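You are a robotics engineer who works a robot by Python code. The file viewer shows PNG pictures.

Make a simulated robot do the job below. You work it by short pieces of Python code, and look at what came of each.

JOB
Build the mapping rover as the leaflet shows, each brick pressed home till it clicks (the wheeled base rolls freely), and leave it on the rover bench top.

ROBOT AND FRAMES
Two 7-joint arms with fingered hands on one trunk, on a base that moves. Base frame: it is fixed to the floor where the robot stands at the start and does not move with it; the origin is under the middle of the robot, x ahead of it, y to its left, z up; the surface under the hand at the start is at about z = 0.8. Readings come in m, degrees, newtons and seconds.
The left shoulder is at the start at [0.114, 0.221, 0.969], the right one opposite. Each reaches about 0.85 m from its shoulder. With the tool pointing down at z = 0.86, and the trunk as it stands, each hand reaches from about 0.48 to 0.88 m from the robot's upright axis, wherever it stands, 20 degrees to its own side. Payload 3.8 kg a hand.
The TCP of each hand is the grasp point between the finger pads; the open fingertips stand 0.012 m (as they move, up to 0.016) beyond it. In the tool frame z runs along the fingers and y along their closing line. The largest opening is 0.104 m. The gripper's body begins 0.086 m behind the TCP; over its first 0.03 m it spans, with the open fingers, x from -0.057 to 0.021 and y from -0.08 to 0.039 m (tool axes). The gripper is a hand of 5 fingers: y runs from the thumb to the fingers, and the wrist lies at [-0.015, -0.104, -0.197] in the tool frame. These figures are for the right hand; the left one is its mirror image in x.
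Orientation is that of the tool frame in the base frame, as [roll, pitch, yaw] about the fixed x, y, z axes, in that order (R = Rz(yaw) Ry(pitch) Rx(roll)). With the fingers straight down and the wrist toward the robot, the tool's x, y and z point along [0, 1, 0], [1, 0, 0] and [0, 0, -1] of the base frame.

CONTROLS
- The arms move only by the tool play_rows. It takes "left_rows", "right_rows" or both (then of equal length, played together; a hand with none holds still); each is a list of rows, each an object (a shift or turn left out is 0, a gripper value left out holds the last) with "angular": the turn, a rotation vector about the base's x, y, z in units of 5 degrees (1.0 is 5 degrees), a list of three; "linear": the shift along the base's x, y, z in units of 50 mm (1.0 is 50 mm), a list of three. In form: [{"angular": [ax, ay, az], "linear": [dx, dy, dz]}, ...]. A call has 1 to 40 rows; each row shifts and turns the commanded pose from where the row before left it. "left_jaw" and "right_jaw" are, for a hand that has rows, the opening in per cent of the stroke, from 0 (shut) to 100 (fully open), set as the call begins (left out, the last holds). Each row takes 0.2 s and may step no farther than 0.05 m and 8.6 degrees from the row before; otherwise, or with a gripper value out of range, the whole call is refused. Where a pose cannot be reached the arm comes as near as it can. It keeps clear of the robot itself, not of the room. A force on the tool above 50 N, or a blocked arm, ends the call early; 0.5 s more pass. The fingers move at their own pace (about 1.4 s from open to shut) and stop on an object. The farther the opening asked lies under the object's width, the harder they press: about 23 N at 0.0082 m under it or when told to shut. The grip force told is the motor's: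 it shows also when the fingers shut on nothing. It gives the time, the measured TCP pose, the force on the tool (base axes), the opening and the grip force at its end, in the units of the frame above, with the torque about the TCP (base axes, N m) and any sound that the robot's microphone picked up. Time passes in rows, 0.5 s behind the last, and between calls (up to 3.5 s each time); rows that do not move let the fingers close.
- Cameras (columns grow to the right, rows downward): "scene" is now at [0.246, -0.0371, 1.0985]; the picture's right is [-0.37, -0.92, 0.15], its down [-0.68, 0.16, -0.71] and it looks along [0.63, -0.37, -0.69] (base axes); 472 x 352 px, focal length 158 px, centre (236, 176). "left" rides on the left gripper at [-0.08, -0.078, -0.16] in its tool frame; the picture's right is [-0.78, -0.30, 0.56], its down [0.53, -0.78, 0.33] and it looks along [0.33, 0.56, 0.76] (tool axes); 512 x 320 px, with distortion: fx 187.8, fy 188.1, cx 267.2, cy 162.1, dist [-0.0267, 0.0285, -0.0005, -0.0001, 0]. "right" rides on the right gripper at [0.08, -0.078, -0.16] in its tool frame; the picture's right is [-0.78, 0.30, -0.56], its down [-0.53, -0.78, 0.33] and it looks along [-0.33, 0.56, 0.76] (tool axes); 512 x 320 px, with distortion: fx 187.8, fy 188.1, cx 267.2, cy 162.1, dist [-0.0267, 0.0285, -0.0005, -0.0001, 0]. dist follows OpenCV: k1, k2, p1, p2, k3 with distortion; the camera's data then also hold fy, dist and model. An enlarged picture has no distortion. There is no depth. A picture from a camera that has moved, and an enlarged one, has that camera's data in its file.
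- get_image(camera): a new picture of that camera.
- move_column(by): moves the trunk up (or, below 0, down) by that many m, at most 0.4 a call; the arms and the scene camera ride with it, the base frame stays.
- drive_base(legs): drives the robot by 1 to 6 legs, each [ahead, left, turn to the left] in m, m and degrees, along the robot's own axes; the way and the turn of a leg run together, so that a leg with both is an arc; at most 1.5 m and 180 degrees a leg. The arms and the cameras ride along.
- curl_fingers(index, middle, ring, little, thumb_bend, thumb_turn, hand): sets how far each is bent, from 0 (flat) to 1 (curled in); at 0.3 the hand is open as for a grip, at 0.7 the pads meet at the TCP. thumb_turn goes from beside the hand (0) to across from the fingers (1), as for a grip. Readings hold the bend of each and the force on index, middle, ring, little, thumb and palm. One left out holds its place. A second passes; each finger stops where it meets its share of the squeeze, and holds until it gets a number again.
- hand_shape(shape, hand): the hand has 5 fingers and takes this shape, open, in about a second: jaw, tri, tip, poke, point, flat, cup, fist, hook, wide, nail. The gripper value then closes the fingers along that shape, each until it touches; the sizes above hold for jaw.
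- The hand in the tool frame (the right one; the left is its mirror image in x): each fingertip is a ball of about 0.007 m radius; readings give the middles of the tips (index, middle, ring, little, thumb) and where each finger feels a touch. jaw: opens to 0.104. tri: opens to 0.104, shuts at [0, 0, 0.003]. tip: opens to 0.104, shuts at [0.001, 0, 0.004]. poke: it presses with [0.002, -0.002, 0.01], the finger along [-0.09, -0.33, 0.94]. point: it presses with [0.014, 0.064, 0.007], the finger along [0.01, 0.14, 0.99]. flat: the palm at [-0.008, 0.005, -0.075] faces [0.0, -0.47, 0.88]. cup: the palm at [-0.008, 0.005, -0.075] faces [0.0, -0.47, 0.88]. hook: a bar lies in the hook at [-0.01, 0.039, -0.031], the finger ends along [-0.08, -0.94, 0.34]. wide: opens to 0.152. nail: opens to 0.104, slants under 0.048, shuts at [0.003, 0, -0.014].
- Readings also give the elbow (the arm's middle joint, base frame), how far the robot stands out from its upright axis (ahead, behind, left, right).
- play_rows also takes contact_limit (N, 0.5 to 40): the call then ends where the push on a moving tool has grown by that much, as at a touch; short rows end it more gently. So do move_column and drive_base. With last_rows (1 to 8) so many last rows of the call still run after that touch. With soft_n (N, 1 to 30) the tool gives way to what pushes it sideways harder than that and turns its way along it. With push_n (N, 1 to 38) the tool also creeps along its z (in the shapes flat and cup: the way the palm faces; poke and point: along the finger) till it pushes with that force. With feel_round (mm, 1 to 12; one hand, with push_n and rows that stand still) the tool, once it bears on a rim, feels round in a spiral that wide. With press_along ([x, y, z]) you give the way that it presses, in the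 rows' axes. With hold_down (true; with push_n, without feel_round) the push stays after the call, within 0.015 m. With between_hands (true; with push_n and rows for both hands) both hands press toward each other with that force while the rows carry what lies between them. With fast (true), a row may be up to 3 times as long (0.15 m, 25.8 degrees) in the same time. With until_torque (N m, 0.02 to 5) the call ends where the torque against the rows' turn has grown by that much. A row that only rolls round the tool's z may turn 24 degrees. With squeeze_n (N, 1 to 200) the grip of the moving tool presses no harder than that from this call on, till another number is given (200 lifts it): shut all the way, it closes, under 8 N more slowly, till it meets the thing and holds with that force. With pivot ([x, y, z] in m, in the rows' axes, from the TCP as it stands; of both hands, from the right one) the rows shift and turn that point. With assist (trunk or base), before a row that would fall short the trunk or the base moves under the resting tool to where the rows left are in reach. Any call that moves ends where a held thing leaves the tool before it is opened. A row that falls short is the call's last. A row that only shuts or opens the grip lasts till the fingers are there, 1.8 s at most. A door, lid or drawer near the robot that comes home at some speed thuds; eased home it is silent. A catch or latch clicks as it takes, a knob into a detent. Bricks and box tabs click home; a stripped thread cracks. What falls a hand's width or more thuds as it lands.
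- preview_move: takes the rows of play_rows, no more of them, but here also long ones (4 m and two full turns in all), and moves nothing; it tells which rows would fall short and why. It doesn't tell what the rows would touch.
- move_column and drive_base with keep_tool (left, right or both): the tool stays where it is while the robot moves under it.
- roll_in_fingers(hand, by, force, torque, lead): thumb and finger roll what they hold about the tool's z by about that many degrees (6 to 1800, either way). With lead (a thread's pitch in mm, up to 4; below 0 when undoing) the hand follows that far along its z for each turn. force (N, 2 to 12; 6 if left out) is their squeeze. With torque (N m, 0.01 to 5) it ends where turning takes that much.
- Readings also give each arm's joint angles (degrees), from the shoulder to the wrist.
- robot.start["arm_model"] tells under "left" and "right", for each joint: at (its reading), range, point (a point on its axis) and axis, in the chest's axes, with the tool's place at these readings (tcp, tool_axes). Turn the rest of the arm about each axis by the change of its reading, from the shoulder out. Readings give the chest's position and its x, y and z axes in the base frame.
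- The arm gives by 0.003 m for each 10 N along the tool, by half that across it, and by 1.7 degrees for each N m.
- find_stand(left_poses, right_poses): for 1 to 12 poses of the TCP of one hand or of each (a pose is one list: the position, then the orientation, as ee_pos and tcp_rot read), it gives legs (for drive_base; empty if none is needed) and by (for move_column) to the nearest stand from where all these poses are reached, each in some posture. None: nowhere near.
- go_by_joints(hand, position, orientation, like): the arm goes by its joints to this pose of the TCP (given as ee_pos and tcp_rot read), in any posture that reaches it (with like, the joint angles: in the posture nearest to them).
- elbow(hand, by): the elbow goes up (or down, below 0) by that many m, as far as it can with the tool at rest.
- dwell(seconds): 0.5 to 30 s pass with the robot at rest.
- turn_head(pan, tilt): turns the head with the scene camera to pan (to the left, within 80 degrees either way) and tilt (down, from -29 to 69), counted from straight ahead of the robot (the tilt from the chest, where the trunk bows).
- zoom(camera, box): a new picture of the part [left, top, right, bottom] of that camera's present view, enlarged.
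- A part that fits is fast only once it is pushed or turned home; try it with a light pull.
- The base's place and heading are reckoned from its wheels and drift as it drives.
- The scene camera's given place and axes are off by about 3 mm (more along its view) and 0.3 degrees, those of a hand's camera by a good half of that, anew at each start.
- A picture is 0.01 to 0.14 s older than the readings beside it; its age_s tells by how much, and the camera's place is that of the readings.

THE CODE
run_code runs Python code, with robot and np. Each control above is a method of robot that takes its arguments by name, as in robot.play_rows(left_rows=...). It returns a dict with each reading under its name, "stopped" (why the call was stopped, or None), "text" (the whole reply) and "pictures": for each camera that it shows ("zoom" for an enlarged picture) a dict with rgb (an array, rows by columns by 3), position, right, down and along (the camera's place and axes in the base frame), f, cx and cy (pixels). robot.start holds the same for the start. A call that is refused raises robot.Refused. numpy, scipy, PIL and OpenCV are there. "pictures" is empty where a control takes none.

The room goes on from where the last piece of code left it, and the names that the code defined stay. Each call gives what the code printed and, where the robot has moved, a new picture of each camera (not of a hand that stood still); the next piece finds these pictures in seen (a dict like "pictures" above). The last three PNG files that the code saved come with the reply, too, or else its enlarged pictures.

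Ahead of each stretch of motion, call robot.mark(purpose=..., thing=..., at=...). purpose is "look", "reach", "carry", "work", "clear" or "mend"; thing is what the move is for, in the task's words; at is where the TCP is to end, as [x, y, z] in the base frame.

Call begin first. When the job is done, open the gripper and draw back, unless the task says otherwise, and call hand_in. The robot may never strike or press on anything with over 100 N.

Request:
begin()

```text
The code runs in /workdir/runs/start0.
t: 0.0
left_ee_pos: [0.492, -0.0721, 1.0959]
left_tcp_rot: [179.9, 0.0, 90.1]
left_ft_force: [-0.1, -0.7, 0.6]
left_torque: [-0.02, 0.0, 0.04]
left_opening: 0.1037
left_finger_force: 0.1
left_shape: jaw
left_bend: [0.3, 0.3, 0.3, 0.3, 0.3, 0.97]
left_finger forces: [0.0, 0.0, 0.1, 0.0, 0.0, 0.0]
left_fingertips: [[-0.006, 0.0579, 0.0025], [0.0107, 0.0595, 0.0045], [0.0282, 0.0602, -0.0005], [0.0437, 0.0572, -0.0188], [0.0003, -0.0593, 0.0017]]
left_joint angles: [138.6, 4.4, -61.8, 81.8, 74.9, -115.2, 71.5]
left_elbow: [0.3686, 0.2172, 1.1151]
right_ee_pos: [0.3663, -0.4699, 0.991]
right_tcp_rot: [-179.9, 0.0, 90.1]
right_ft_force: [1.2, 0.5, 0.6]
right_torque: [-0.02, 0.03, -0.01]
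right_opening: 0.1036
right_finger_force: 0.1
right_shape: jaw
right_bend: [0.3, 0.3, 0.3, 0.3, 0.3, 0.97]
right_finger forces: [0.0, 0.0, 0.0, 0.1, 0.0, 0.1]
right_fingertips: [[0.006, 0.0585, 0.0037], [-0.0114, 0.0589, 0.0042], [-0.0283, 0.0592, 0.0003], [-0.0425, 0.0573, -0.0188], [-0.0002, -0.0594, 0.0019]]
right_joint angles: [8.9, 70.4, 73.5, 117.4, 88.5, -115.2, 9.5]
right_elbow: [0.1078, -0.5063, 0.9005]
trunk travel left (down, up): [-0.075, 0.381]
robot x, y, heading: [-0.0018, -0.0029, -0.0]
stands out: [0.568, 0.32, 0.296, 0.564]
chest position: [0.0768, -0.0009, 0.9837]
chest axes: [[0.9295, 0.0001, -0.3689], [0.0, 1.0, 0.0001], [0.3689, -0.0001, 0.9295]]
head pan, tilt: [-23.6, 24.1]
at 0 s; pictures: scene, right, left
```

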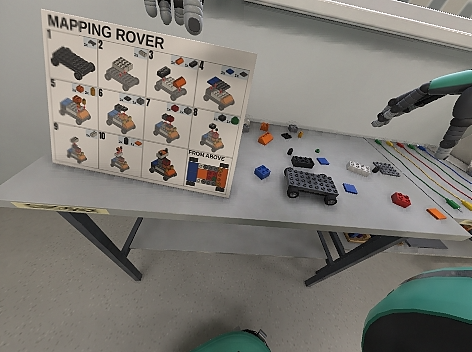

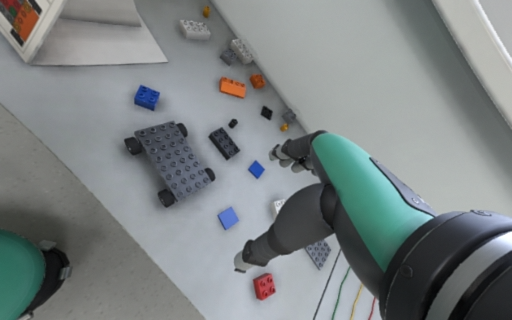

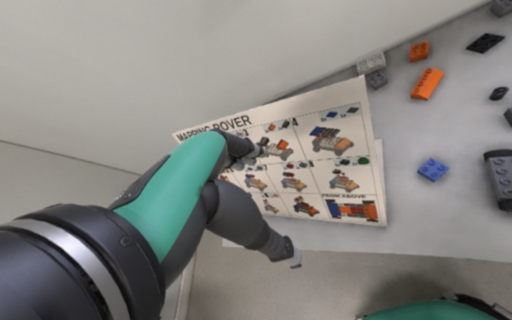

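```python
from PIL import Image
import cv2, json
print(robot.start.keys())
print({k:(v if k!='rgb' else v.shape) for k,v in robot.start['pictures']['scene'].items()})
def zm(cam, box, name):
    r = robot.zoom(camera=cam, box=box)
    p = r['pictures']['zoom']
    Image.fromarray(p['rgb']).save(name)
    return p
z=zm('scene',[35,5,265,205],'z0.png')
print({k:(v if k!='rgb' else v.shape) for k,v in z.items()})
z=zm('scene',[240,105,472,235],'z1.png')
```

```text
dict_keys(['stopped', 'text', 't', 'left_ee_pos', 'left_tcp_rot', 'left_ft_force', 'left_torque', 'left_opening', 'left_finger_force', 'left_shape', 'left_bend', 'left_finger forces', 'left_fingertips', 'left_joint angles', 'left_elbow', 'right_ee_pos', 'right_tcp_rot', 'right_ft_force', 'right_torque', 'right_opening', 'right_finger_force', 'right_shape', 'right_bend', 'right_finger forces', 'right_fingertips', 'right_joint angles', 'right_elbow', 'trunk travel left (down, up)', 'robot x, y, heading', 'stands out', 'chest position', 'chest axes', 'head pan, tilt', 'pictures', 'arm_model'])
{'position': array([ 0.246 , -0.0371,  1.0985]), 'right': array([-0.3724, -0.9163,  0.1477]), 'down': array([-0.6847,  0.1638, -0.7102]), 'along': array([ 0.6266, -0.3655, -0.6883]), 'f': 158.2, 'cx': 236.0, 'cy': 176.0, 'age_s': 0.027, 'rgb': (352, 472, 3)}
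{'position': array([ 0.246 , -0.0371,  1.0985]), 'right': array([-0.3724, -0.9163,  0.1477]), 'down': array([-0.6847,  0.1638, -0.7102]), 'along': array([ 0.6266, -0.3655, -0.6883]), 'f': 278.4, 'cx': 387.4, 'cy': 301.0, 'age_s': 0.027, 'rgb': (352, 472, 3)}
at 0 s; pictures: z0.png, z1.png
```

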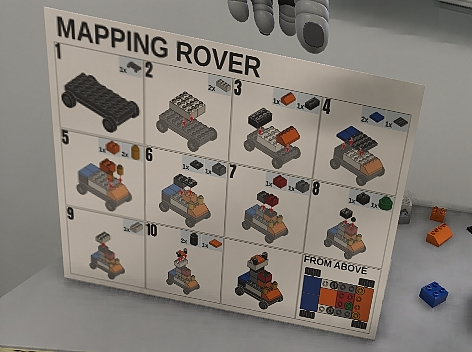

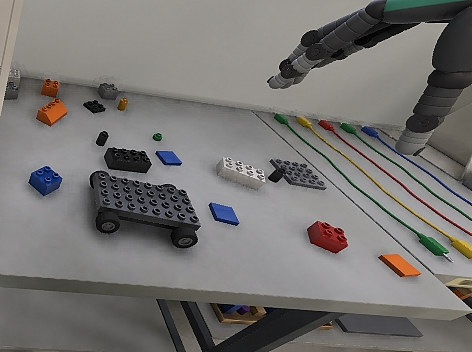

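```python
def zz(cam, cx, cy, w=78, name=None, up=2):
    W,H = (472,352) if cam=='scene' else (512,320)
    h = w*H/W
    box=[cx-w/2,cy-h/2,cx+w/2,cy+h/2]
    r = robot.zoom(camera=cam, box=box)
    p = r['pictures']['zoom']
    if name:
        im=Image.fromarray(p['rgb'])
        im=im.resize((im.width*up,im.height*up),Image.LANCZOS); im.save(name)
    return p
zz('scene',74,60,64,'a.png');zz('scene',120,66,64,'b.png');zz('scene',170,72,64,'c.png')
```

```text
at 0 s; pictures: a.png, b.png, c.png
```

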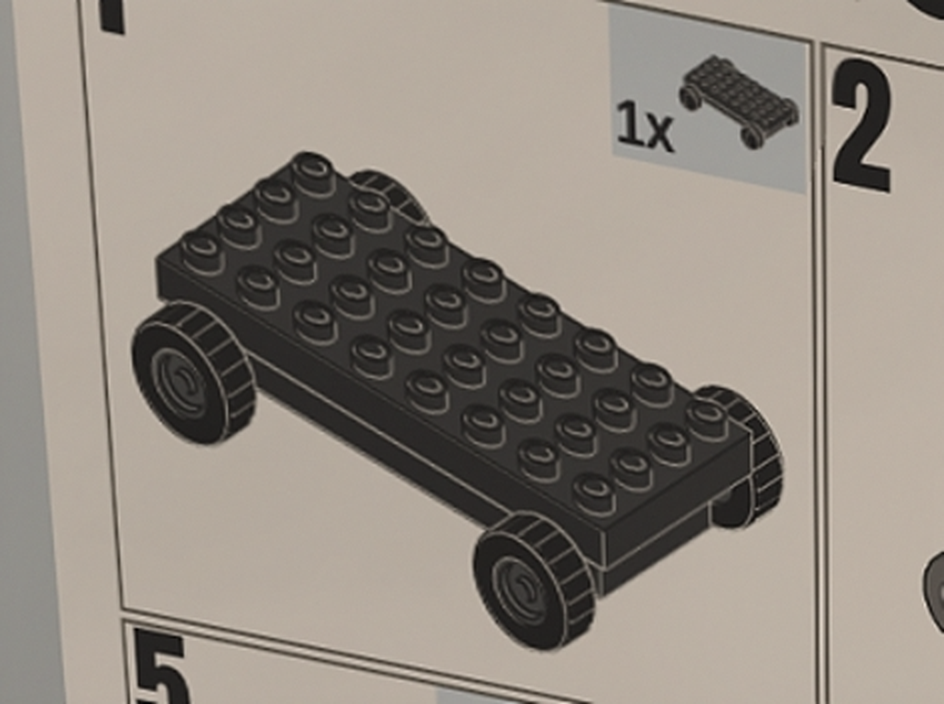

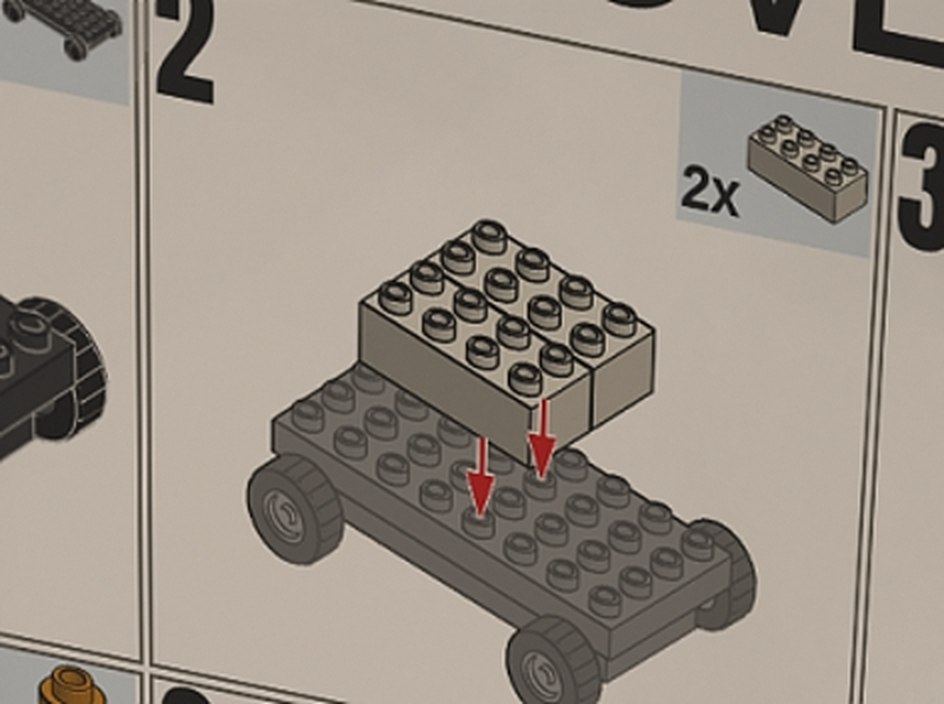

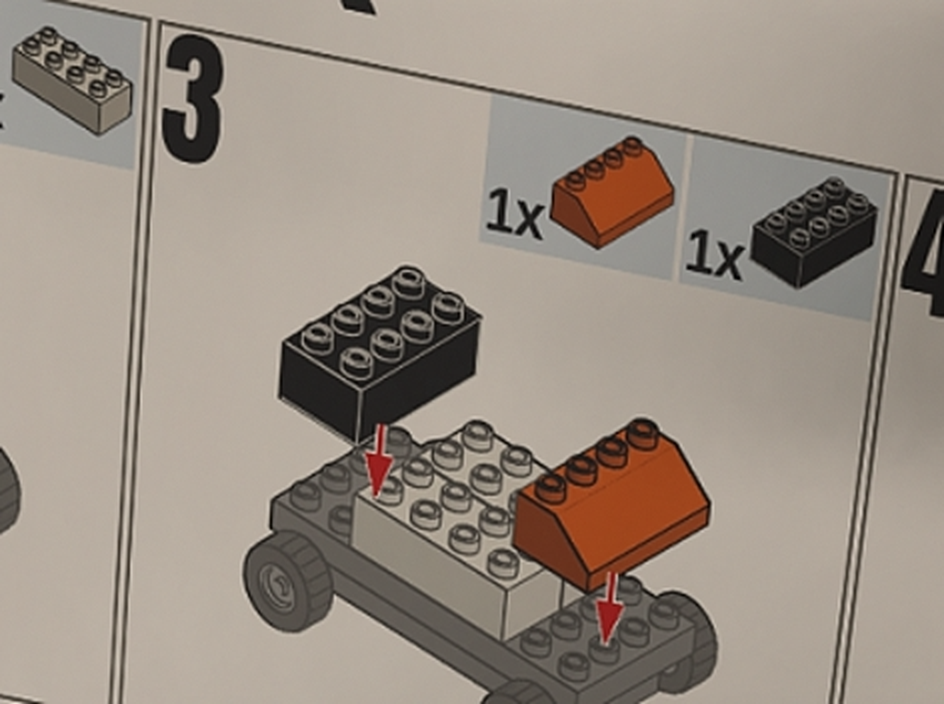

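```python
zz('scene',222,85,70,'a.png');zz('scene',76,106,60,'b.png');zz('scene',122,113,60,'c.png')
```

```text
at 0 s; pictures: a.png, b.png, c.png
```

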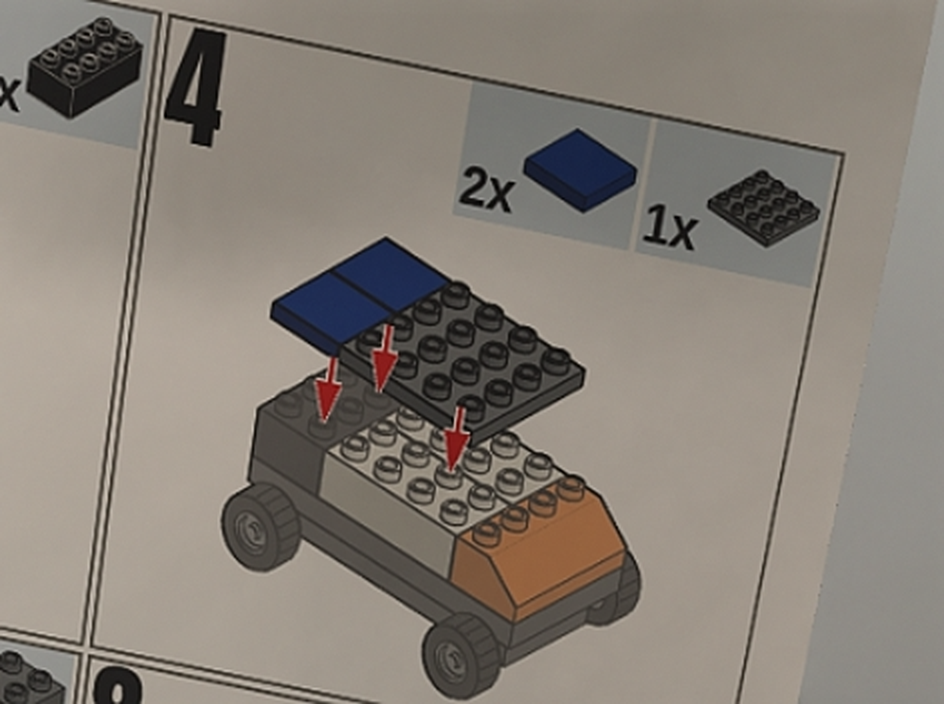

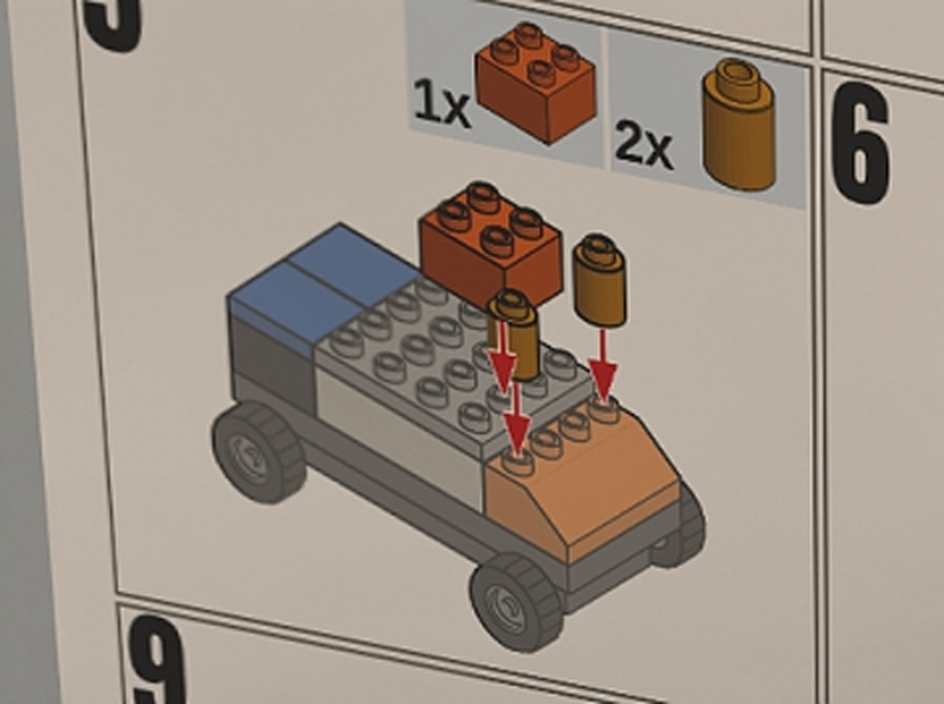

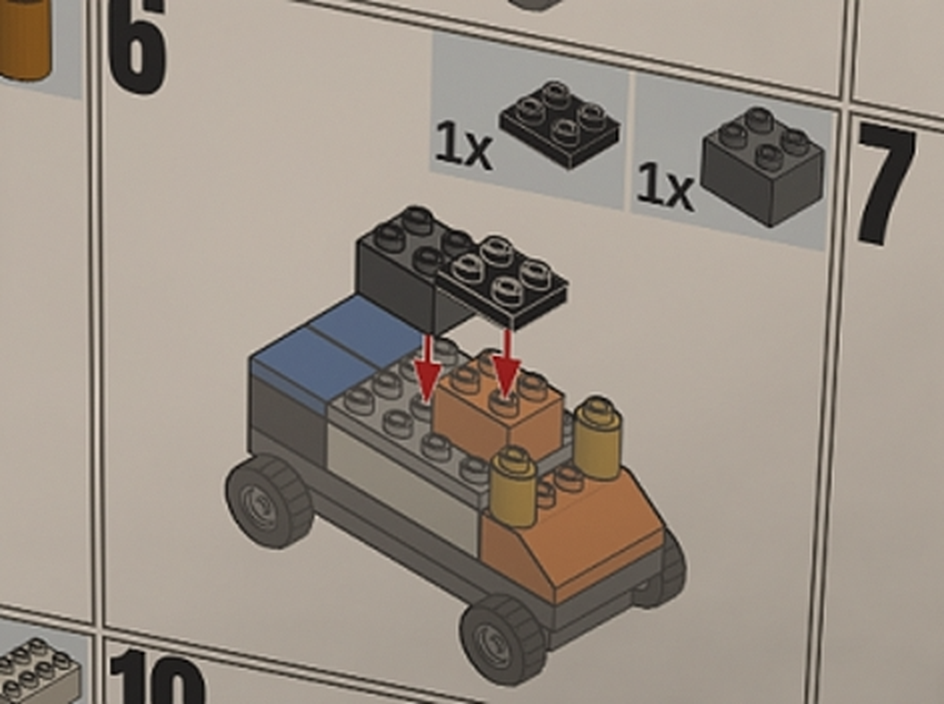

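```python
zz('scene',169,121,60,'a.png');zz('scene',218,130,60,'b.png');zz('scene',78,146,58,'c.png')
```

```text
at 0 s; pictures: a.png, b.png, c.png
```

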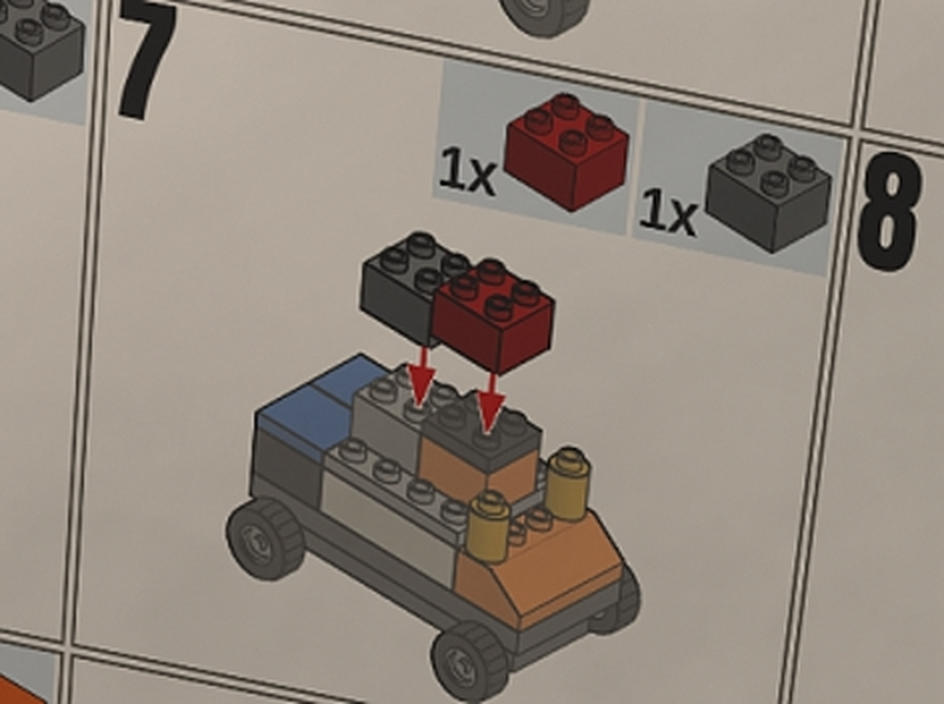

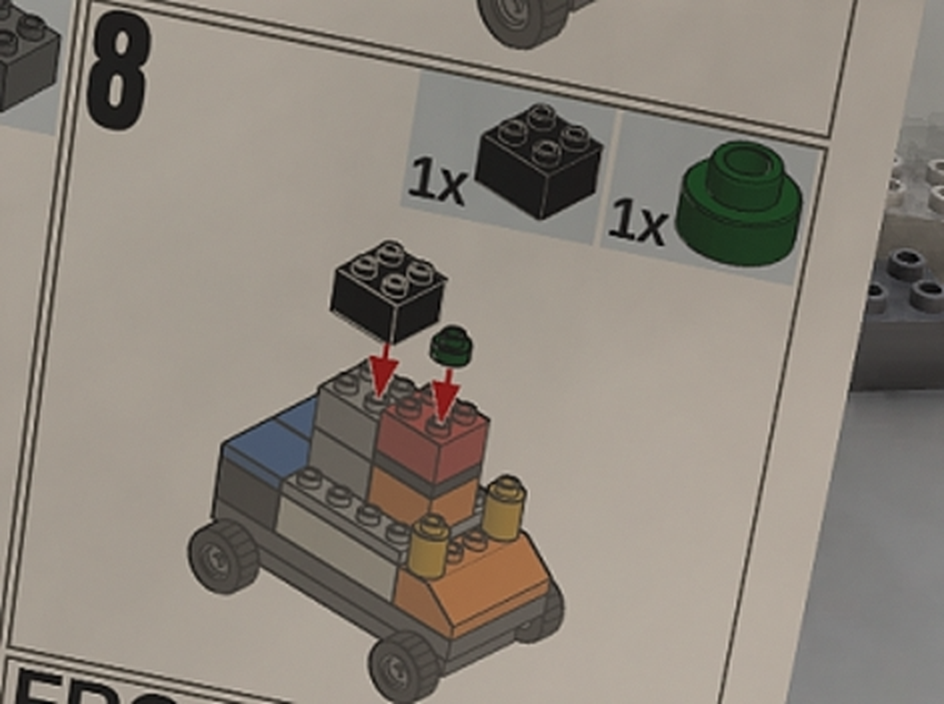

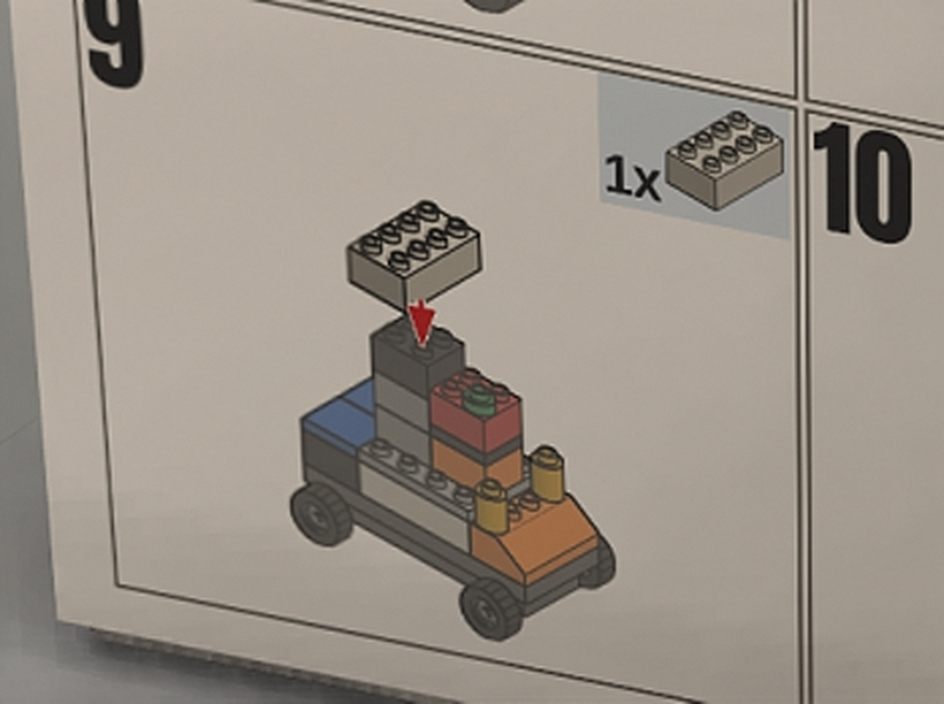

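```python
zz('scene',120,154,58,'a.png');zz('scene',163,162,58,'b.png');zz('scene',208,173,58,'c.png')
```

```text
at 0 s; pictures: a.png, b.png, c.png
```

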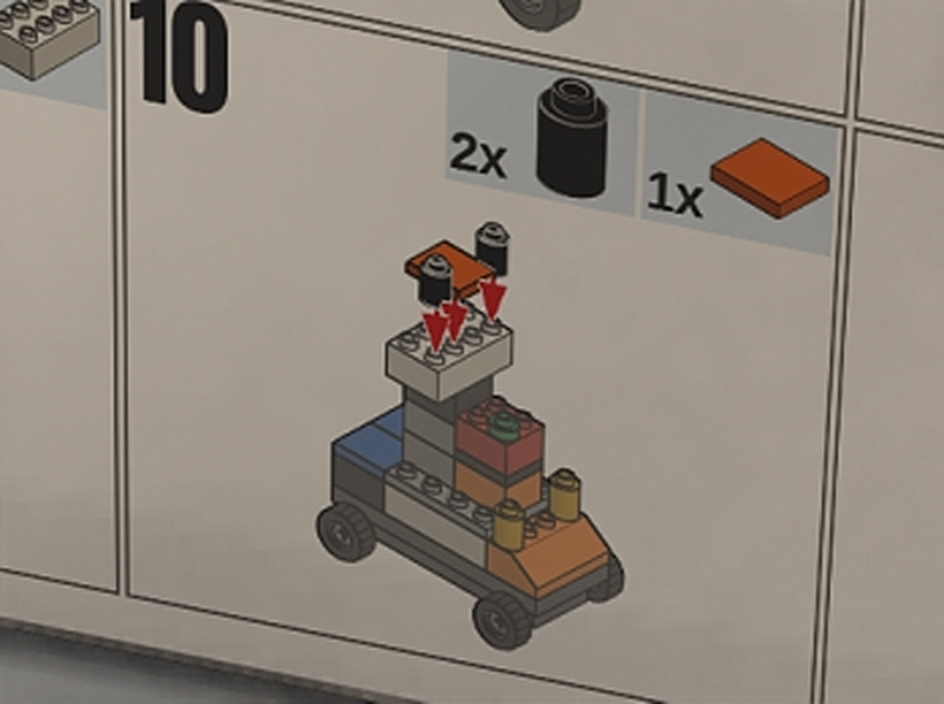

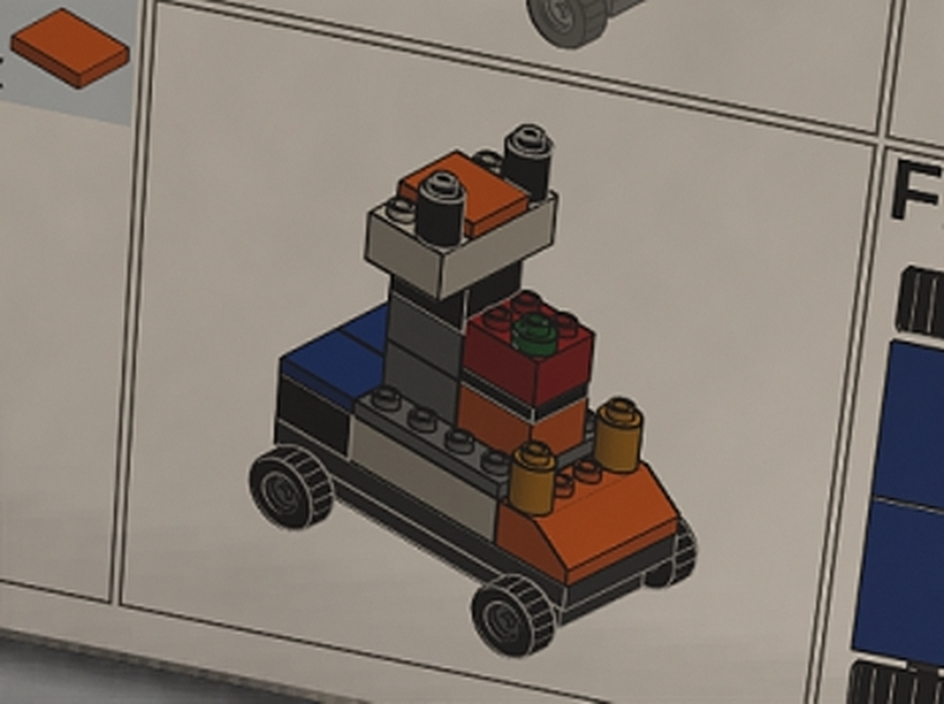

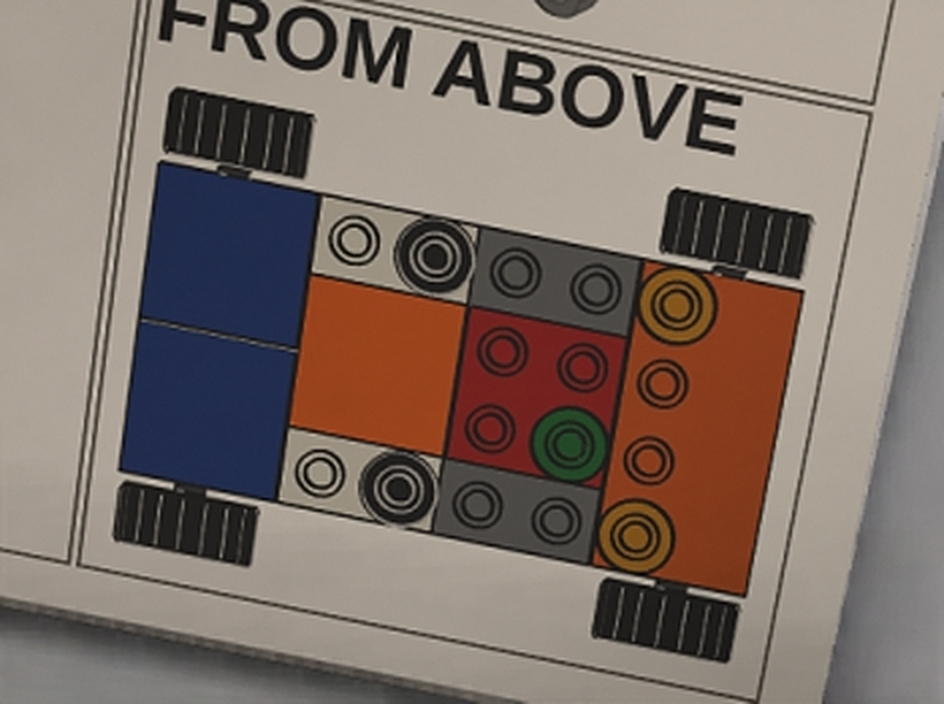

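```python
zz('scene',278,138,78,'a.png');zz('scene',305,172,90,'b.png');zz('scene',385,190,130,'c.png')
```

```text
at 0 s; pictures: a.png, b.png, c.png
```

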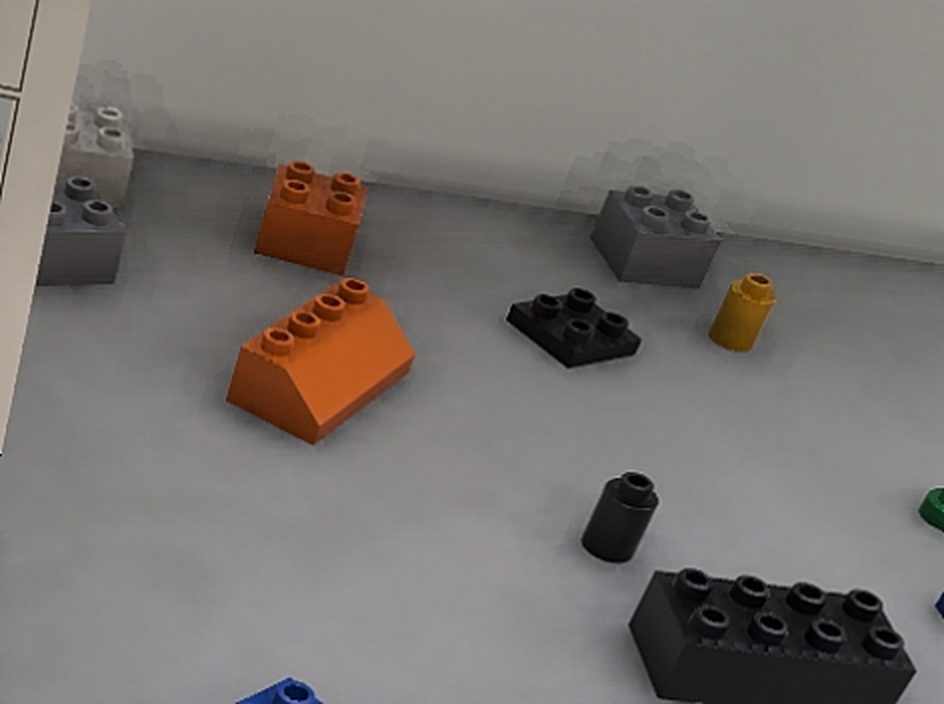

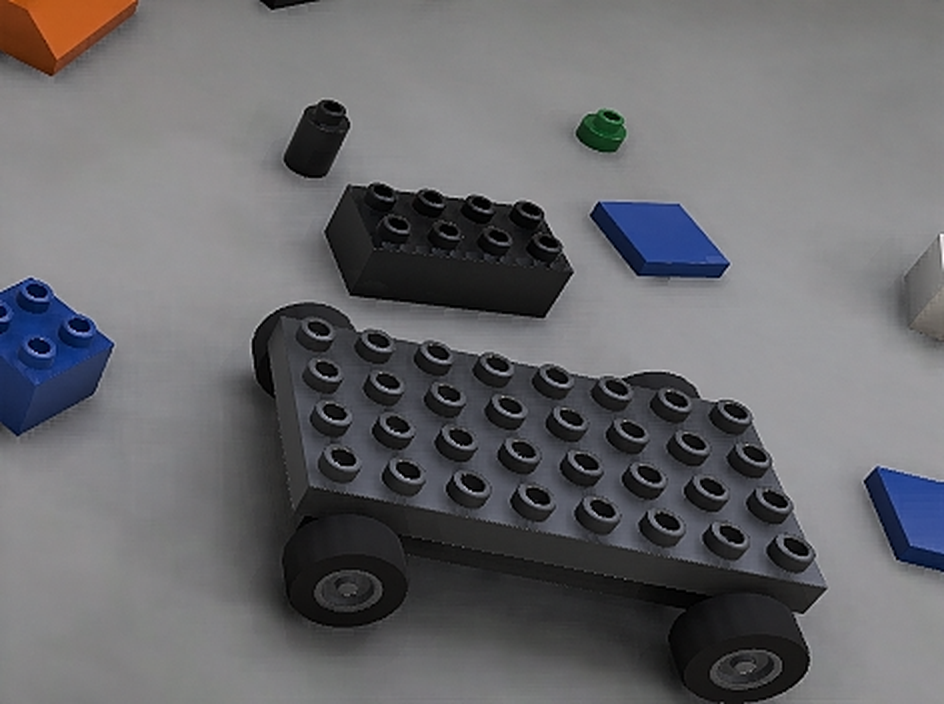

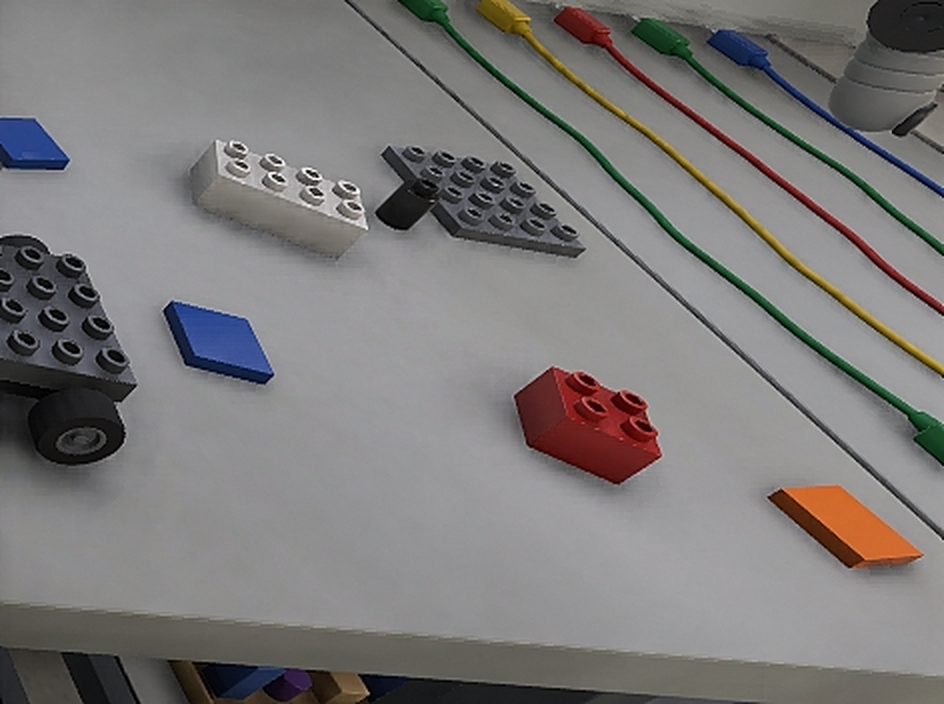

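```python
zz('right',235,65,170,'a.png');zz('right',195,165,190,'b.png');zz('left',425,70,170,'c.png')
```

```text
at 0 s; pictures: a.png, b.png, c.png
```

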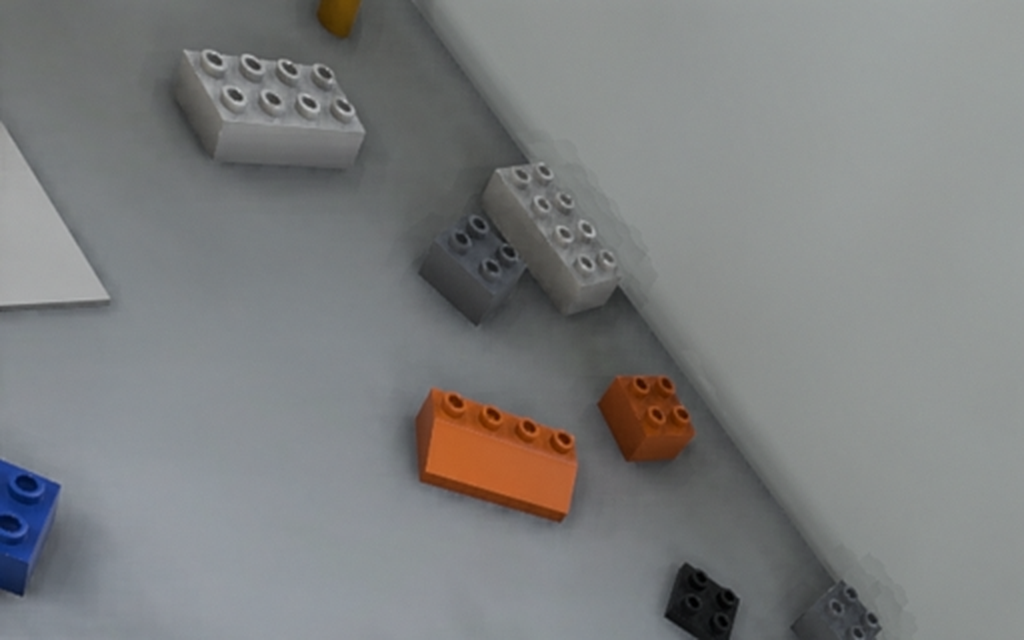

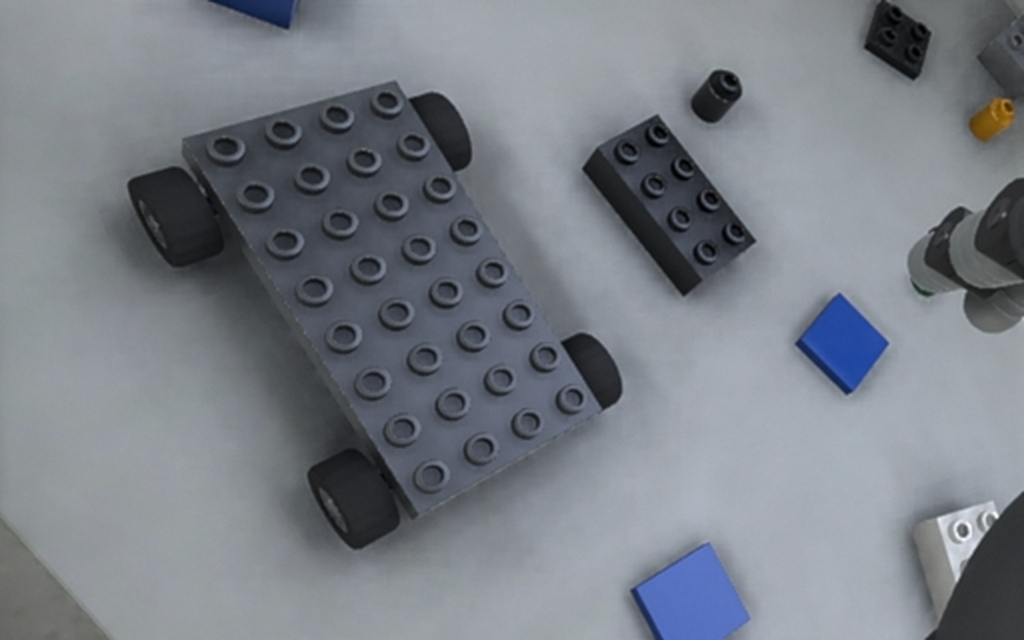

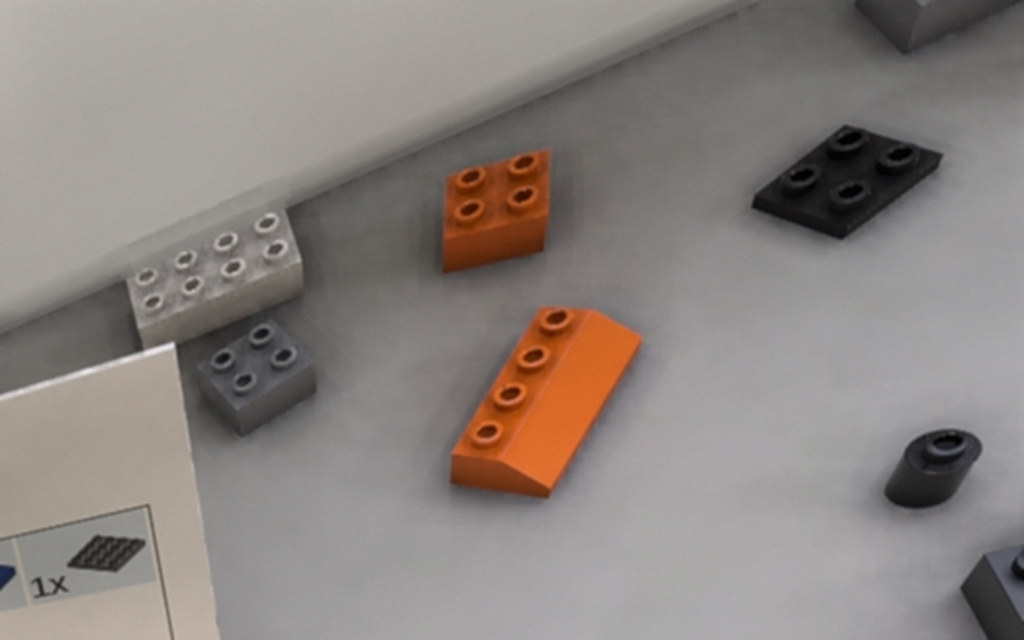

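```python
from scipy.spatial.transform import Rotation as Rot
from scipy.optimize import least_squares
np.set_printoptions(precision=4,suppress=True,linewidth=160)
def proj(p,X):
    X=np.asarray(X,float); d=X-np.asarray(p['position'])
    x=d@np.asarray(p['right']); y=d@np.asarray(p['down']); z=d@np.asarray(p['along'])
    x=x/z;y=y/z
    if p.get('dist') is not None:
        k1,k2,p1,p2,k3=p['dist']; r2=x*x+y*y; k=1+k1*r2+k2*r2*r2+k3*r2**3
        x,y=x*k+2*p1*x*y+p2*(r2+2*x*x), y*k+p1*(r2+2*y*y)+2*p2*x*y
    return np.stack([p['f']*x+p['cx'],p.get('fy',p['f'])*y+p['cy']],-1)
def ray(p,u,v):
    x=(u-p['cx'])/p['f'];y=(v-p['cy'])/p.get('fy',p['f'])
    if p.get('dist') is not None:
        q=cv2.undistortPoints(np.array([[[x,y]]],float),np.eye(3),np.array(p['dist'],float))[0,0]; x,y=q
    d=x*np.asarray(p['right'])+y*np.asarray(p['down'])+np.asarray(p['along'])
    return np.asarray(p['position']),d/np.linalg.norm(d)
def onz(p,u,v,z):
    o,d=ray(p,u,v); return o+d*(z-o[2])/d[2]
def tri(obs):
    A=np.zeros((3,3));b=np.zeros(3)
    for p,u,v in obs:
        o,d=ray(p,u,v);M=np.eye(3)-np.outer(d,d);A+=M;b+=M@o
    X=np.linalg.solve(A,b)
    return X,[float(np.linalg.norm(np.cross(X-ray(p,u,v)[0],ray(p,u,v)[1]))) for p,u,v in obs]
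P0=robot.start['pictures']
for k in P0: print(k,{a:b for a,b in P0[k].items() if a!='rgb'})
ps=zz('scene',305,172,90); pr=zz('right',195,165,190)
print({a:b for a,b in pr.items() if a!='rgb'})
def c2(u): return (u+0.5)/2-0.5
for (a,b) in [((339,459),(226,148)),((792,549),(431,475)),((317,328),(387,102)),((732,412),(571,398))]:
    print(tri([(ps,c2(a[0]),c2(a[1])),(pr,c2(b[0]),c2(b[1]))]))
for (a,b) in [((601,202),(840,293)),((729,264),(848,391))]:
    print(tri([(ps,c2(a[0]),c2(a[1])),(pr,c2(b[0]),c2(b[1]))]))
print(json.dumps(robot.start['arm_model'],default=lambda o:np.asarray(o).tolist()))
```

```text
scene {'position': array([ 0.246 , -0.0371,  1.0985]), 'right': array([-0.3724, -0.9163,  0.1477]), 'down': array([-0.6847,  0.1638, -0.7102]), 'along': array([ 0.6266, -0.3655, -0.6883]), 'f': 158.2, 'cx': 236.0, 'cy': 176.0, 'age_s': 0.027}
right {'position': array([ 0.2895, -0.3918,  1.1516]), 'right': array([ 0.2968, -0.7764,  0.5559]), 'down': array([-0.7768, -0.5349, -0.3324]), 'along': array([ 0.5555, -0.3331, -0.7618]), 'f': 187.8, 'cx': 267.2, 'cy': 162.1, 'fy': 188.1, 'dist': array([-0.0267,  0.0285, -0.0005, -0.0001,  0.    ]), 'model': 'radial', 'age_s': 0.029}
left {'position': array([ 0.4136, -0.1517,  1.2571]), 'right': array([-0.2969, -0.7755, -0.5572]), 'down': array([-0.7768,  0.5355, -0.3313]), 'along': array([ 0.5553,  0.3345, -0.7614]), 'f': 187.8, 'cx': 267.2, 'cy': 162.1, 'fy': 188.1, 'dist': array([-0.0267,  0.0285, -0.0005, -0.0001,  0.    ]), 'model': 'radial', 'age_s': 0.029}
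{'position': array([ 0.2895, -0.3918,  1.1516]), 'right': array([ 0.2968, -0.7764,  0.5559]), 'down': array([-0.7768, -0.5349, -0.3324]), 'along': array([ 0.5555, -0.3331, -0.7618]), 'f': 504.4, 'cx': 450.4, 'cy': 152.0, 'age_s': 0.029}
(array([ 0.432 , -0.3118,  0.8321]), [0.0014727097440549032, 0.0014727097440548303])
(array([ 0.3762, -0.4098,  0.8322]), [0.0018937812357473112, 0.001893781235747249])
(array([ 0.4739, -0.3359,  0.8325]), [0.0015529088717801559, 0.0015529088717803087])
(array([ 0.4183, -0.4337,  0.8321]), [0.00201007609194233, 0.0020100760919423994])
(array([ 0.5327, -0.5155,  0.8016]), [0.001370684854399103, 0.0013706848543992942])
(array([ 0.4935, -0.5358,  0.8023]), [0.002116224468717291, 0.0021162244687170434])
{"left": {"at": [138.62, 4.44, -61.76, 81.82, 74.89, -115.17, 71.51], "range": [[-66.0, 170.0], [-23.0, 147.0], [-147.0, 147.0], [2.0, 144.0], [-164.0, 164.0], [-115.0, 115.0], [-172.0, 172.0]], "point": [[0.0396, 0.1522, 0.0001], [0.0396, 0.2212, 0.0001], [0.0973, 0.228, 0.0657], [0.2228, 0.2179, 0.2294], [0.2211, 0.1337, 0.2988], [0.1735, -0.0577, 0.4029], [0.2205, -0.0577, 0.3742]], "axis": [[-0.0001, -1.0, 0.0001], [-0.7506, 0.0001, 0.6608], [-0.6588, -0.0774, -0.7483], [0.6854, -0.4718, -0.5546], [0.2133, 0.8583, -0.4667], [-0.4936, -0.3176, -0.8097], [-0.8538, -0.0003, 0.5206]], "slides": [false, false, false, false, false, false, false], "tcp": [0.3433, -0.0726, 0.258], "tool_axes": [[-0.0005, 1.0, -0.0002], [0.9296, 0.0005, 0.3686], [0.3686, 0.0, -0.9296]]}, "right": {"at": [8.91, 70.42, 73.46, 117.44, 88.52, -115.17, 9.49], "range": [[-66.0, 170.0], [-23.0, 147.0], [-147.0, 147.0], [2.0, 144.0], [-164.0, 164.0], [-115.0, 115.0], [-172.0, 172.0]], "point": [[0.0396, -0.1519, 0.0002], [0.0396, -0.221, 0.0002], [0.0442, -0.3035, -0.0288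], [0.0589, -0.5056, -0.0687], [0.0729, -0.5191, 0.0386], [0.0955, -0.4858, 0.2579], [0.1424, -0.4858, 0.2293]], "axis": [[-0.0001, -1.0, 0.0001], [-0.9879, 0.0, -0.1551], [0.0519, -0.9422, -0.3309], [-0.9886, -0.0953, 0.1163], [0.1013, 0.1492, 0.9836], [0.0856, -0.9863, 0.1408], [0.854, -0.0001, -0.5203]], "slides": [false, false, false, false, false, false, false], "tcp": [0.2653, -0.4708, 0.1131], "tool_axes": [[0.0001, 1.0, -0.0001], [0.9295, -0.0001, 0.3689], [0.3689, -0.0001, -0.9295]]}}
at 0 s; pictures: 022_zoom.png, 023_zoom.png
```

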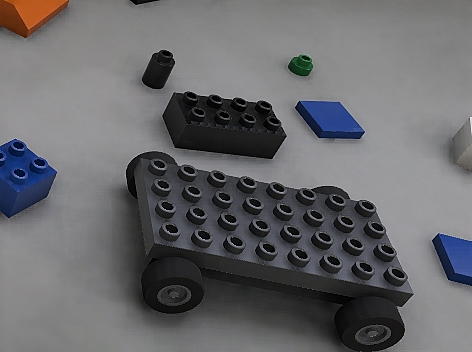

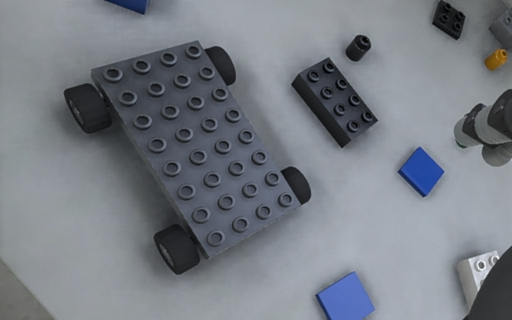

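```python
def ortho(p,z,x0,x1,y0,y1,res=0.001,grid=0.05):
    xs=np.arange(x1,x0,-res); ys=np.arange(y1,y0,-res)
    Y,X=np.meshgrid(ys,xs)
    Pw=np.stack([X,Y,np.full_like(X,z)],-1)
    uv=proj(p,Pw.reshape(-1,3)).reshape(X.shape+(2,)).astype(np.float32)
    dep=(Pw-p['position'])@p['along']
    uv[dep<=0.02]=-100
    im=cv2.remap(np.ascontiguousarray(p['rgb']),uv[...,0],uv[...,1],cv2.INTER_CUBIC)
    if grid:
        for x in np.arange(np.ceil(x0/grid)*grid,x1,grid):
            r=int(round((x1-x)/res)); cv2.line(im,(0,r),(im.shape[1],r),(0,255,255),1); cv2.putText(im,'%.2f'%x,(2,r-2),0,0.4,(255,255,0),1)
        for y in np.arange(np.ceil(y0/grid)*grid,y1,grid):
            c=int(round((y1-y)/res)); cv2.line(im,(c,0),(c,im.shape[0]),(0,255,255),1); cv2.putText(im,'%.2f'%y,(c+2,12),0,0.4,(255,255,0),1)
    return im
for k,n in zip(['scene','right','left'],'abc'):
    Image.fromarray(ortho(P0[k],0.8,0.1,1.1,-1.0,0.4,0.0012,0.1)).save(n+'.png')
```

```text
at 0 s; pictures: a.png, b.png, c.png
```

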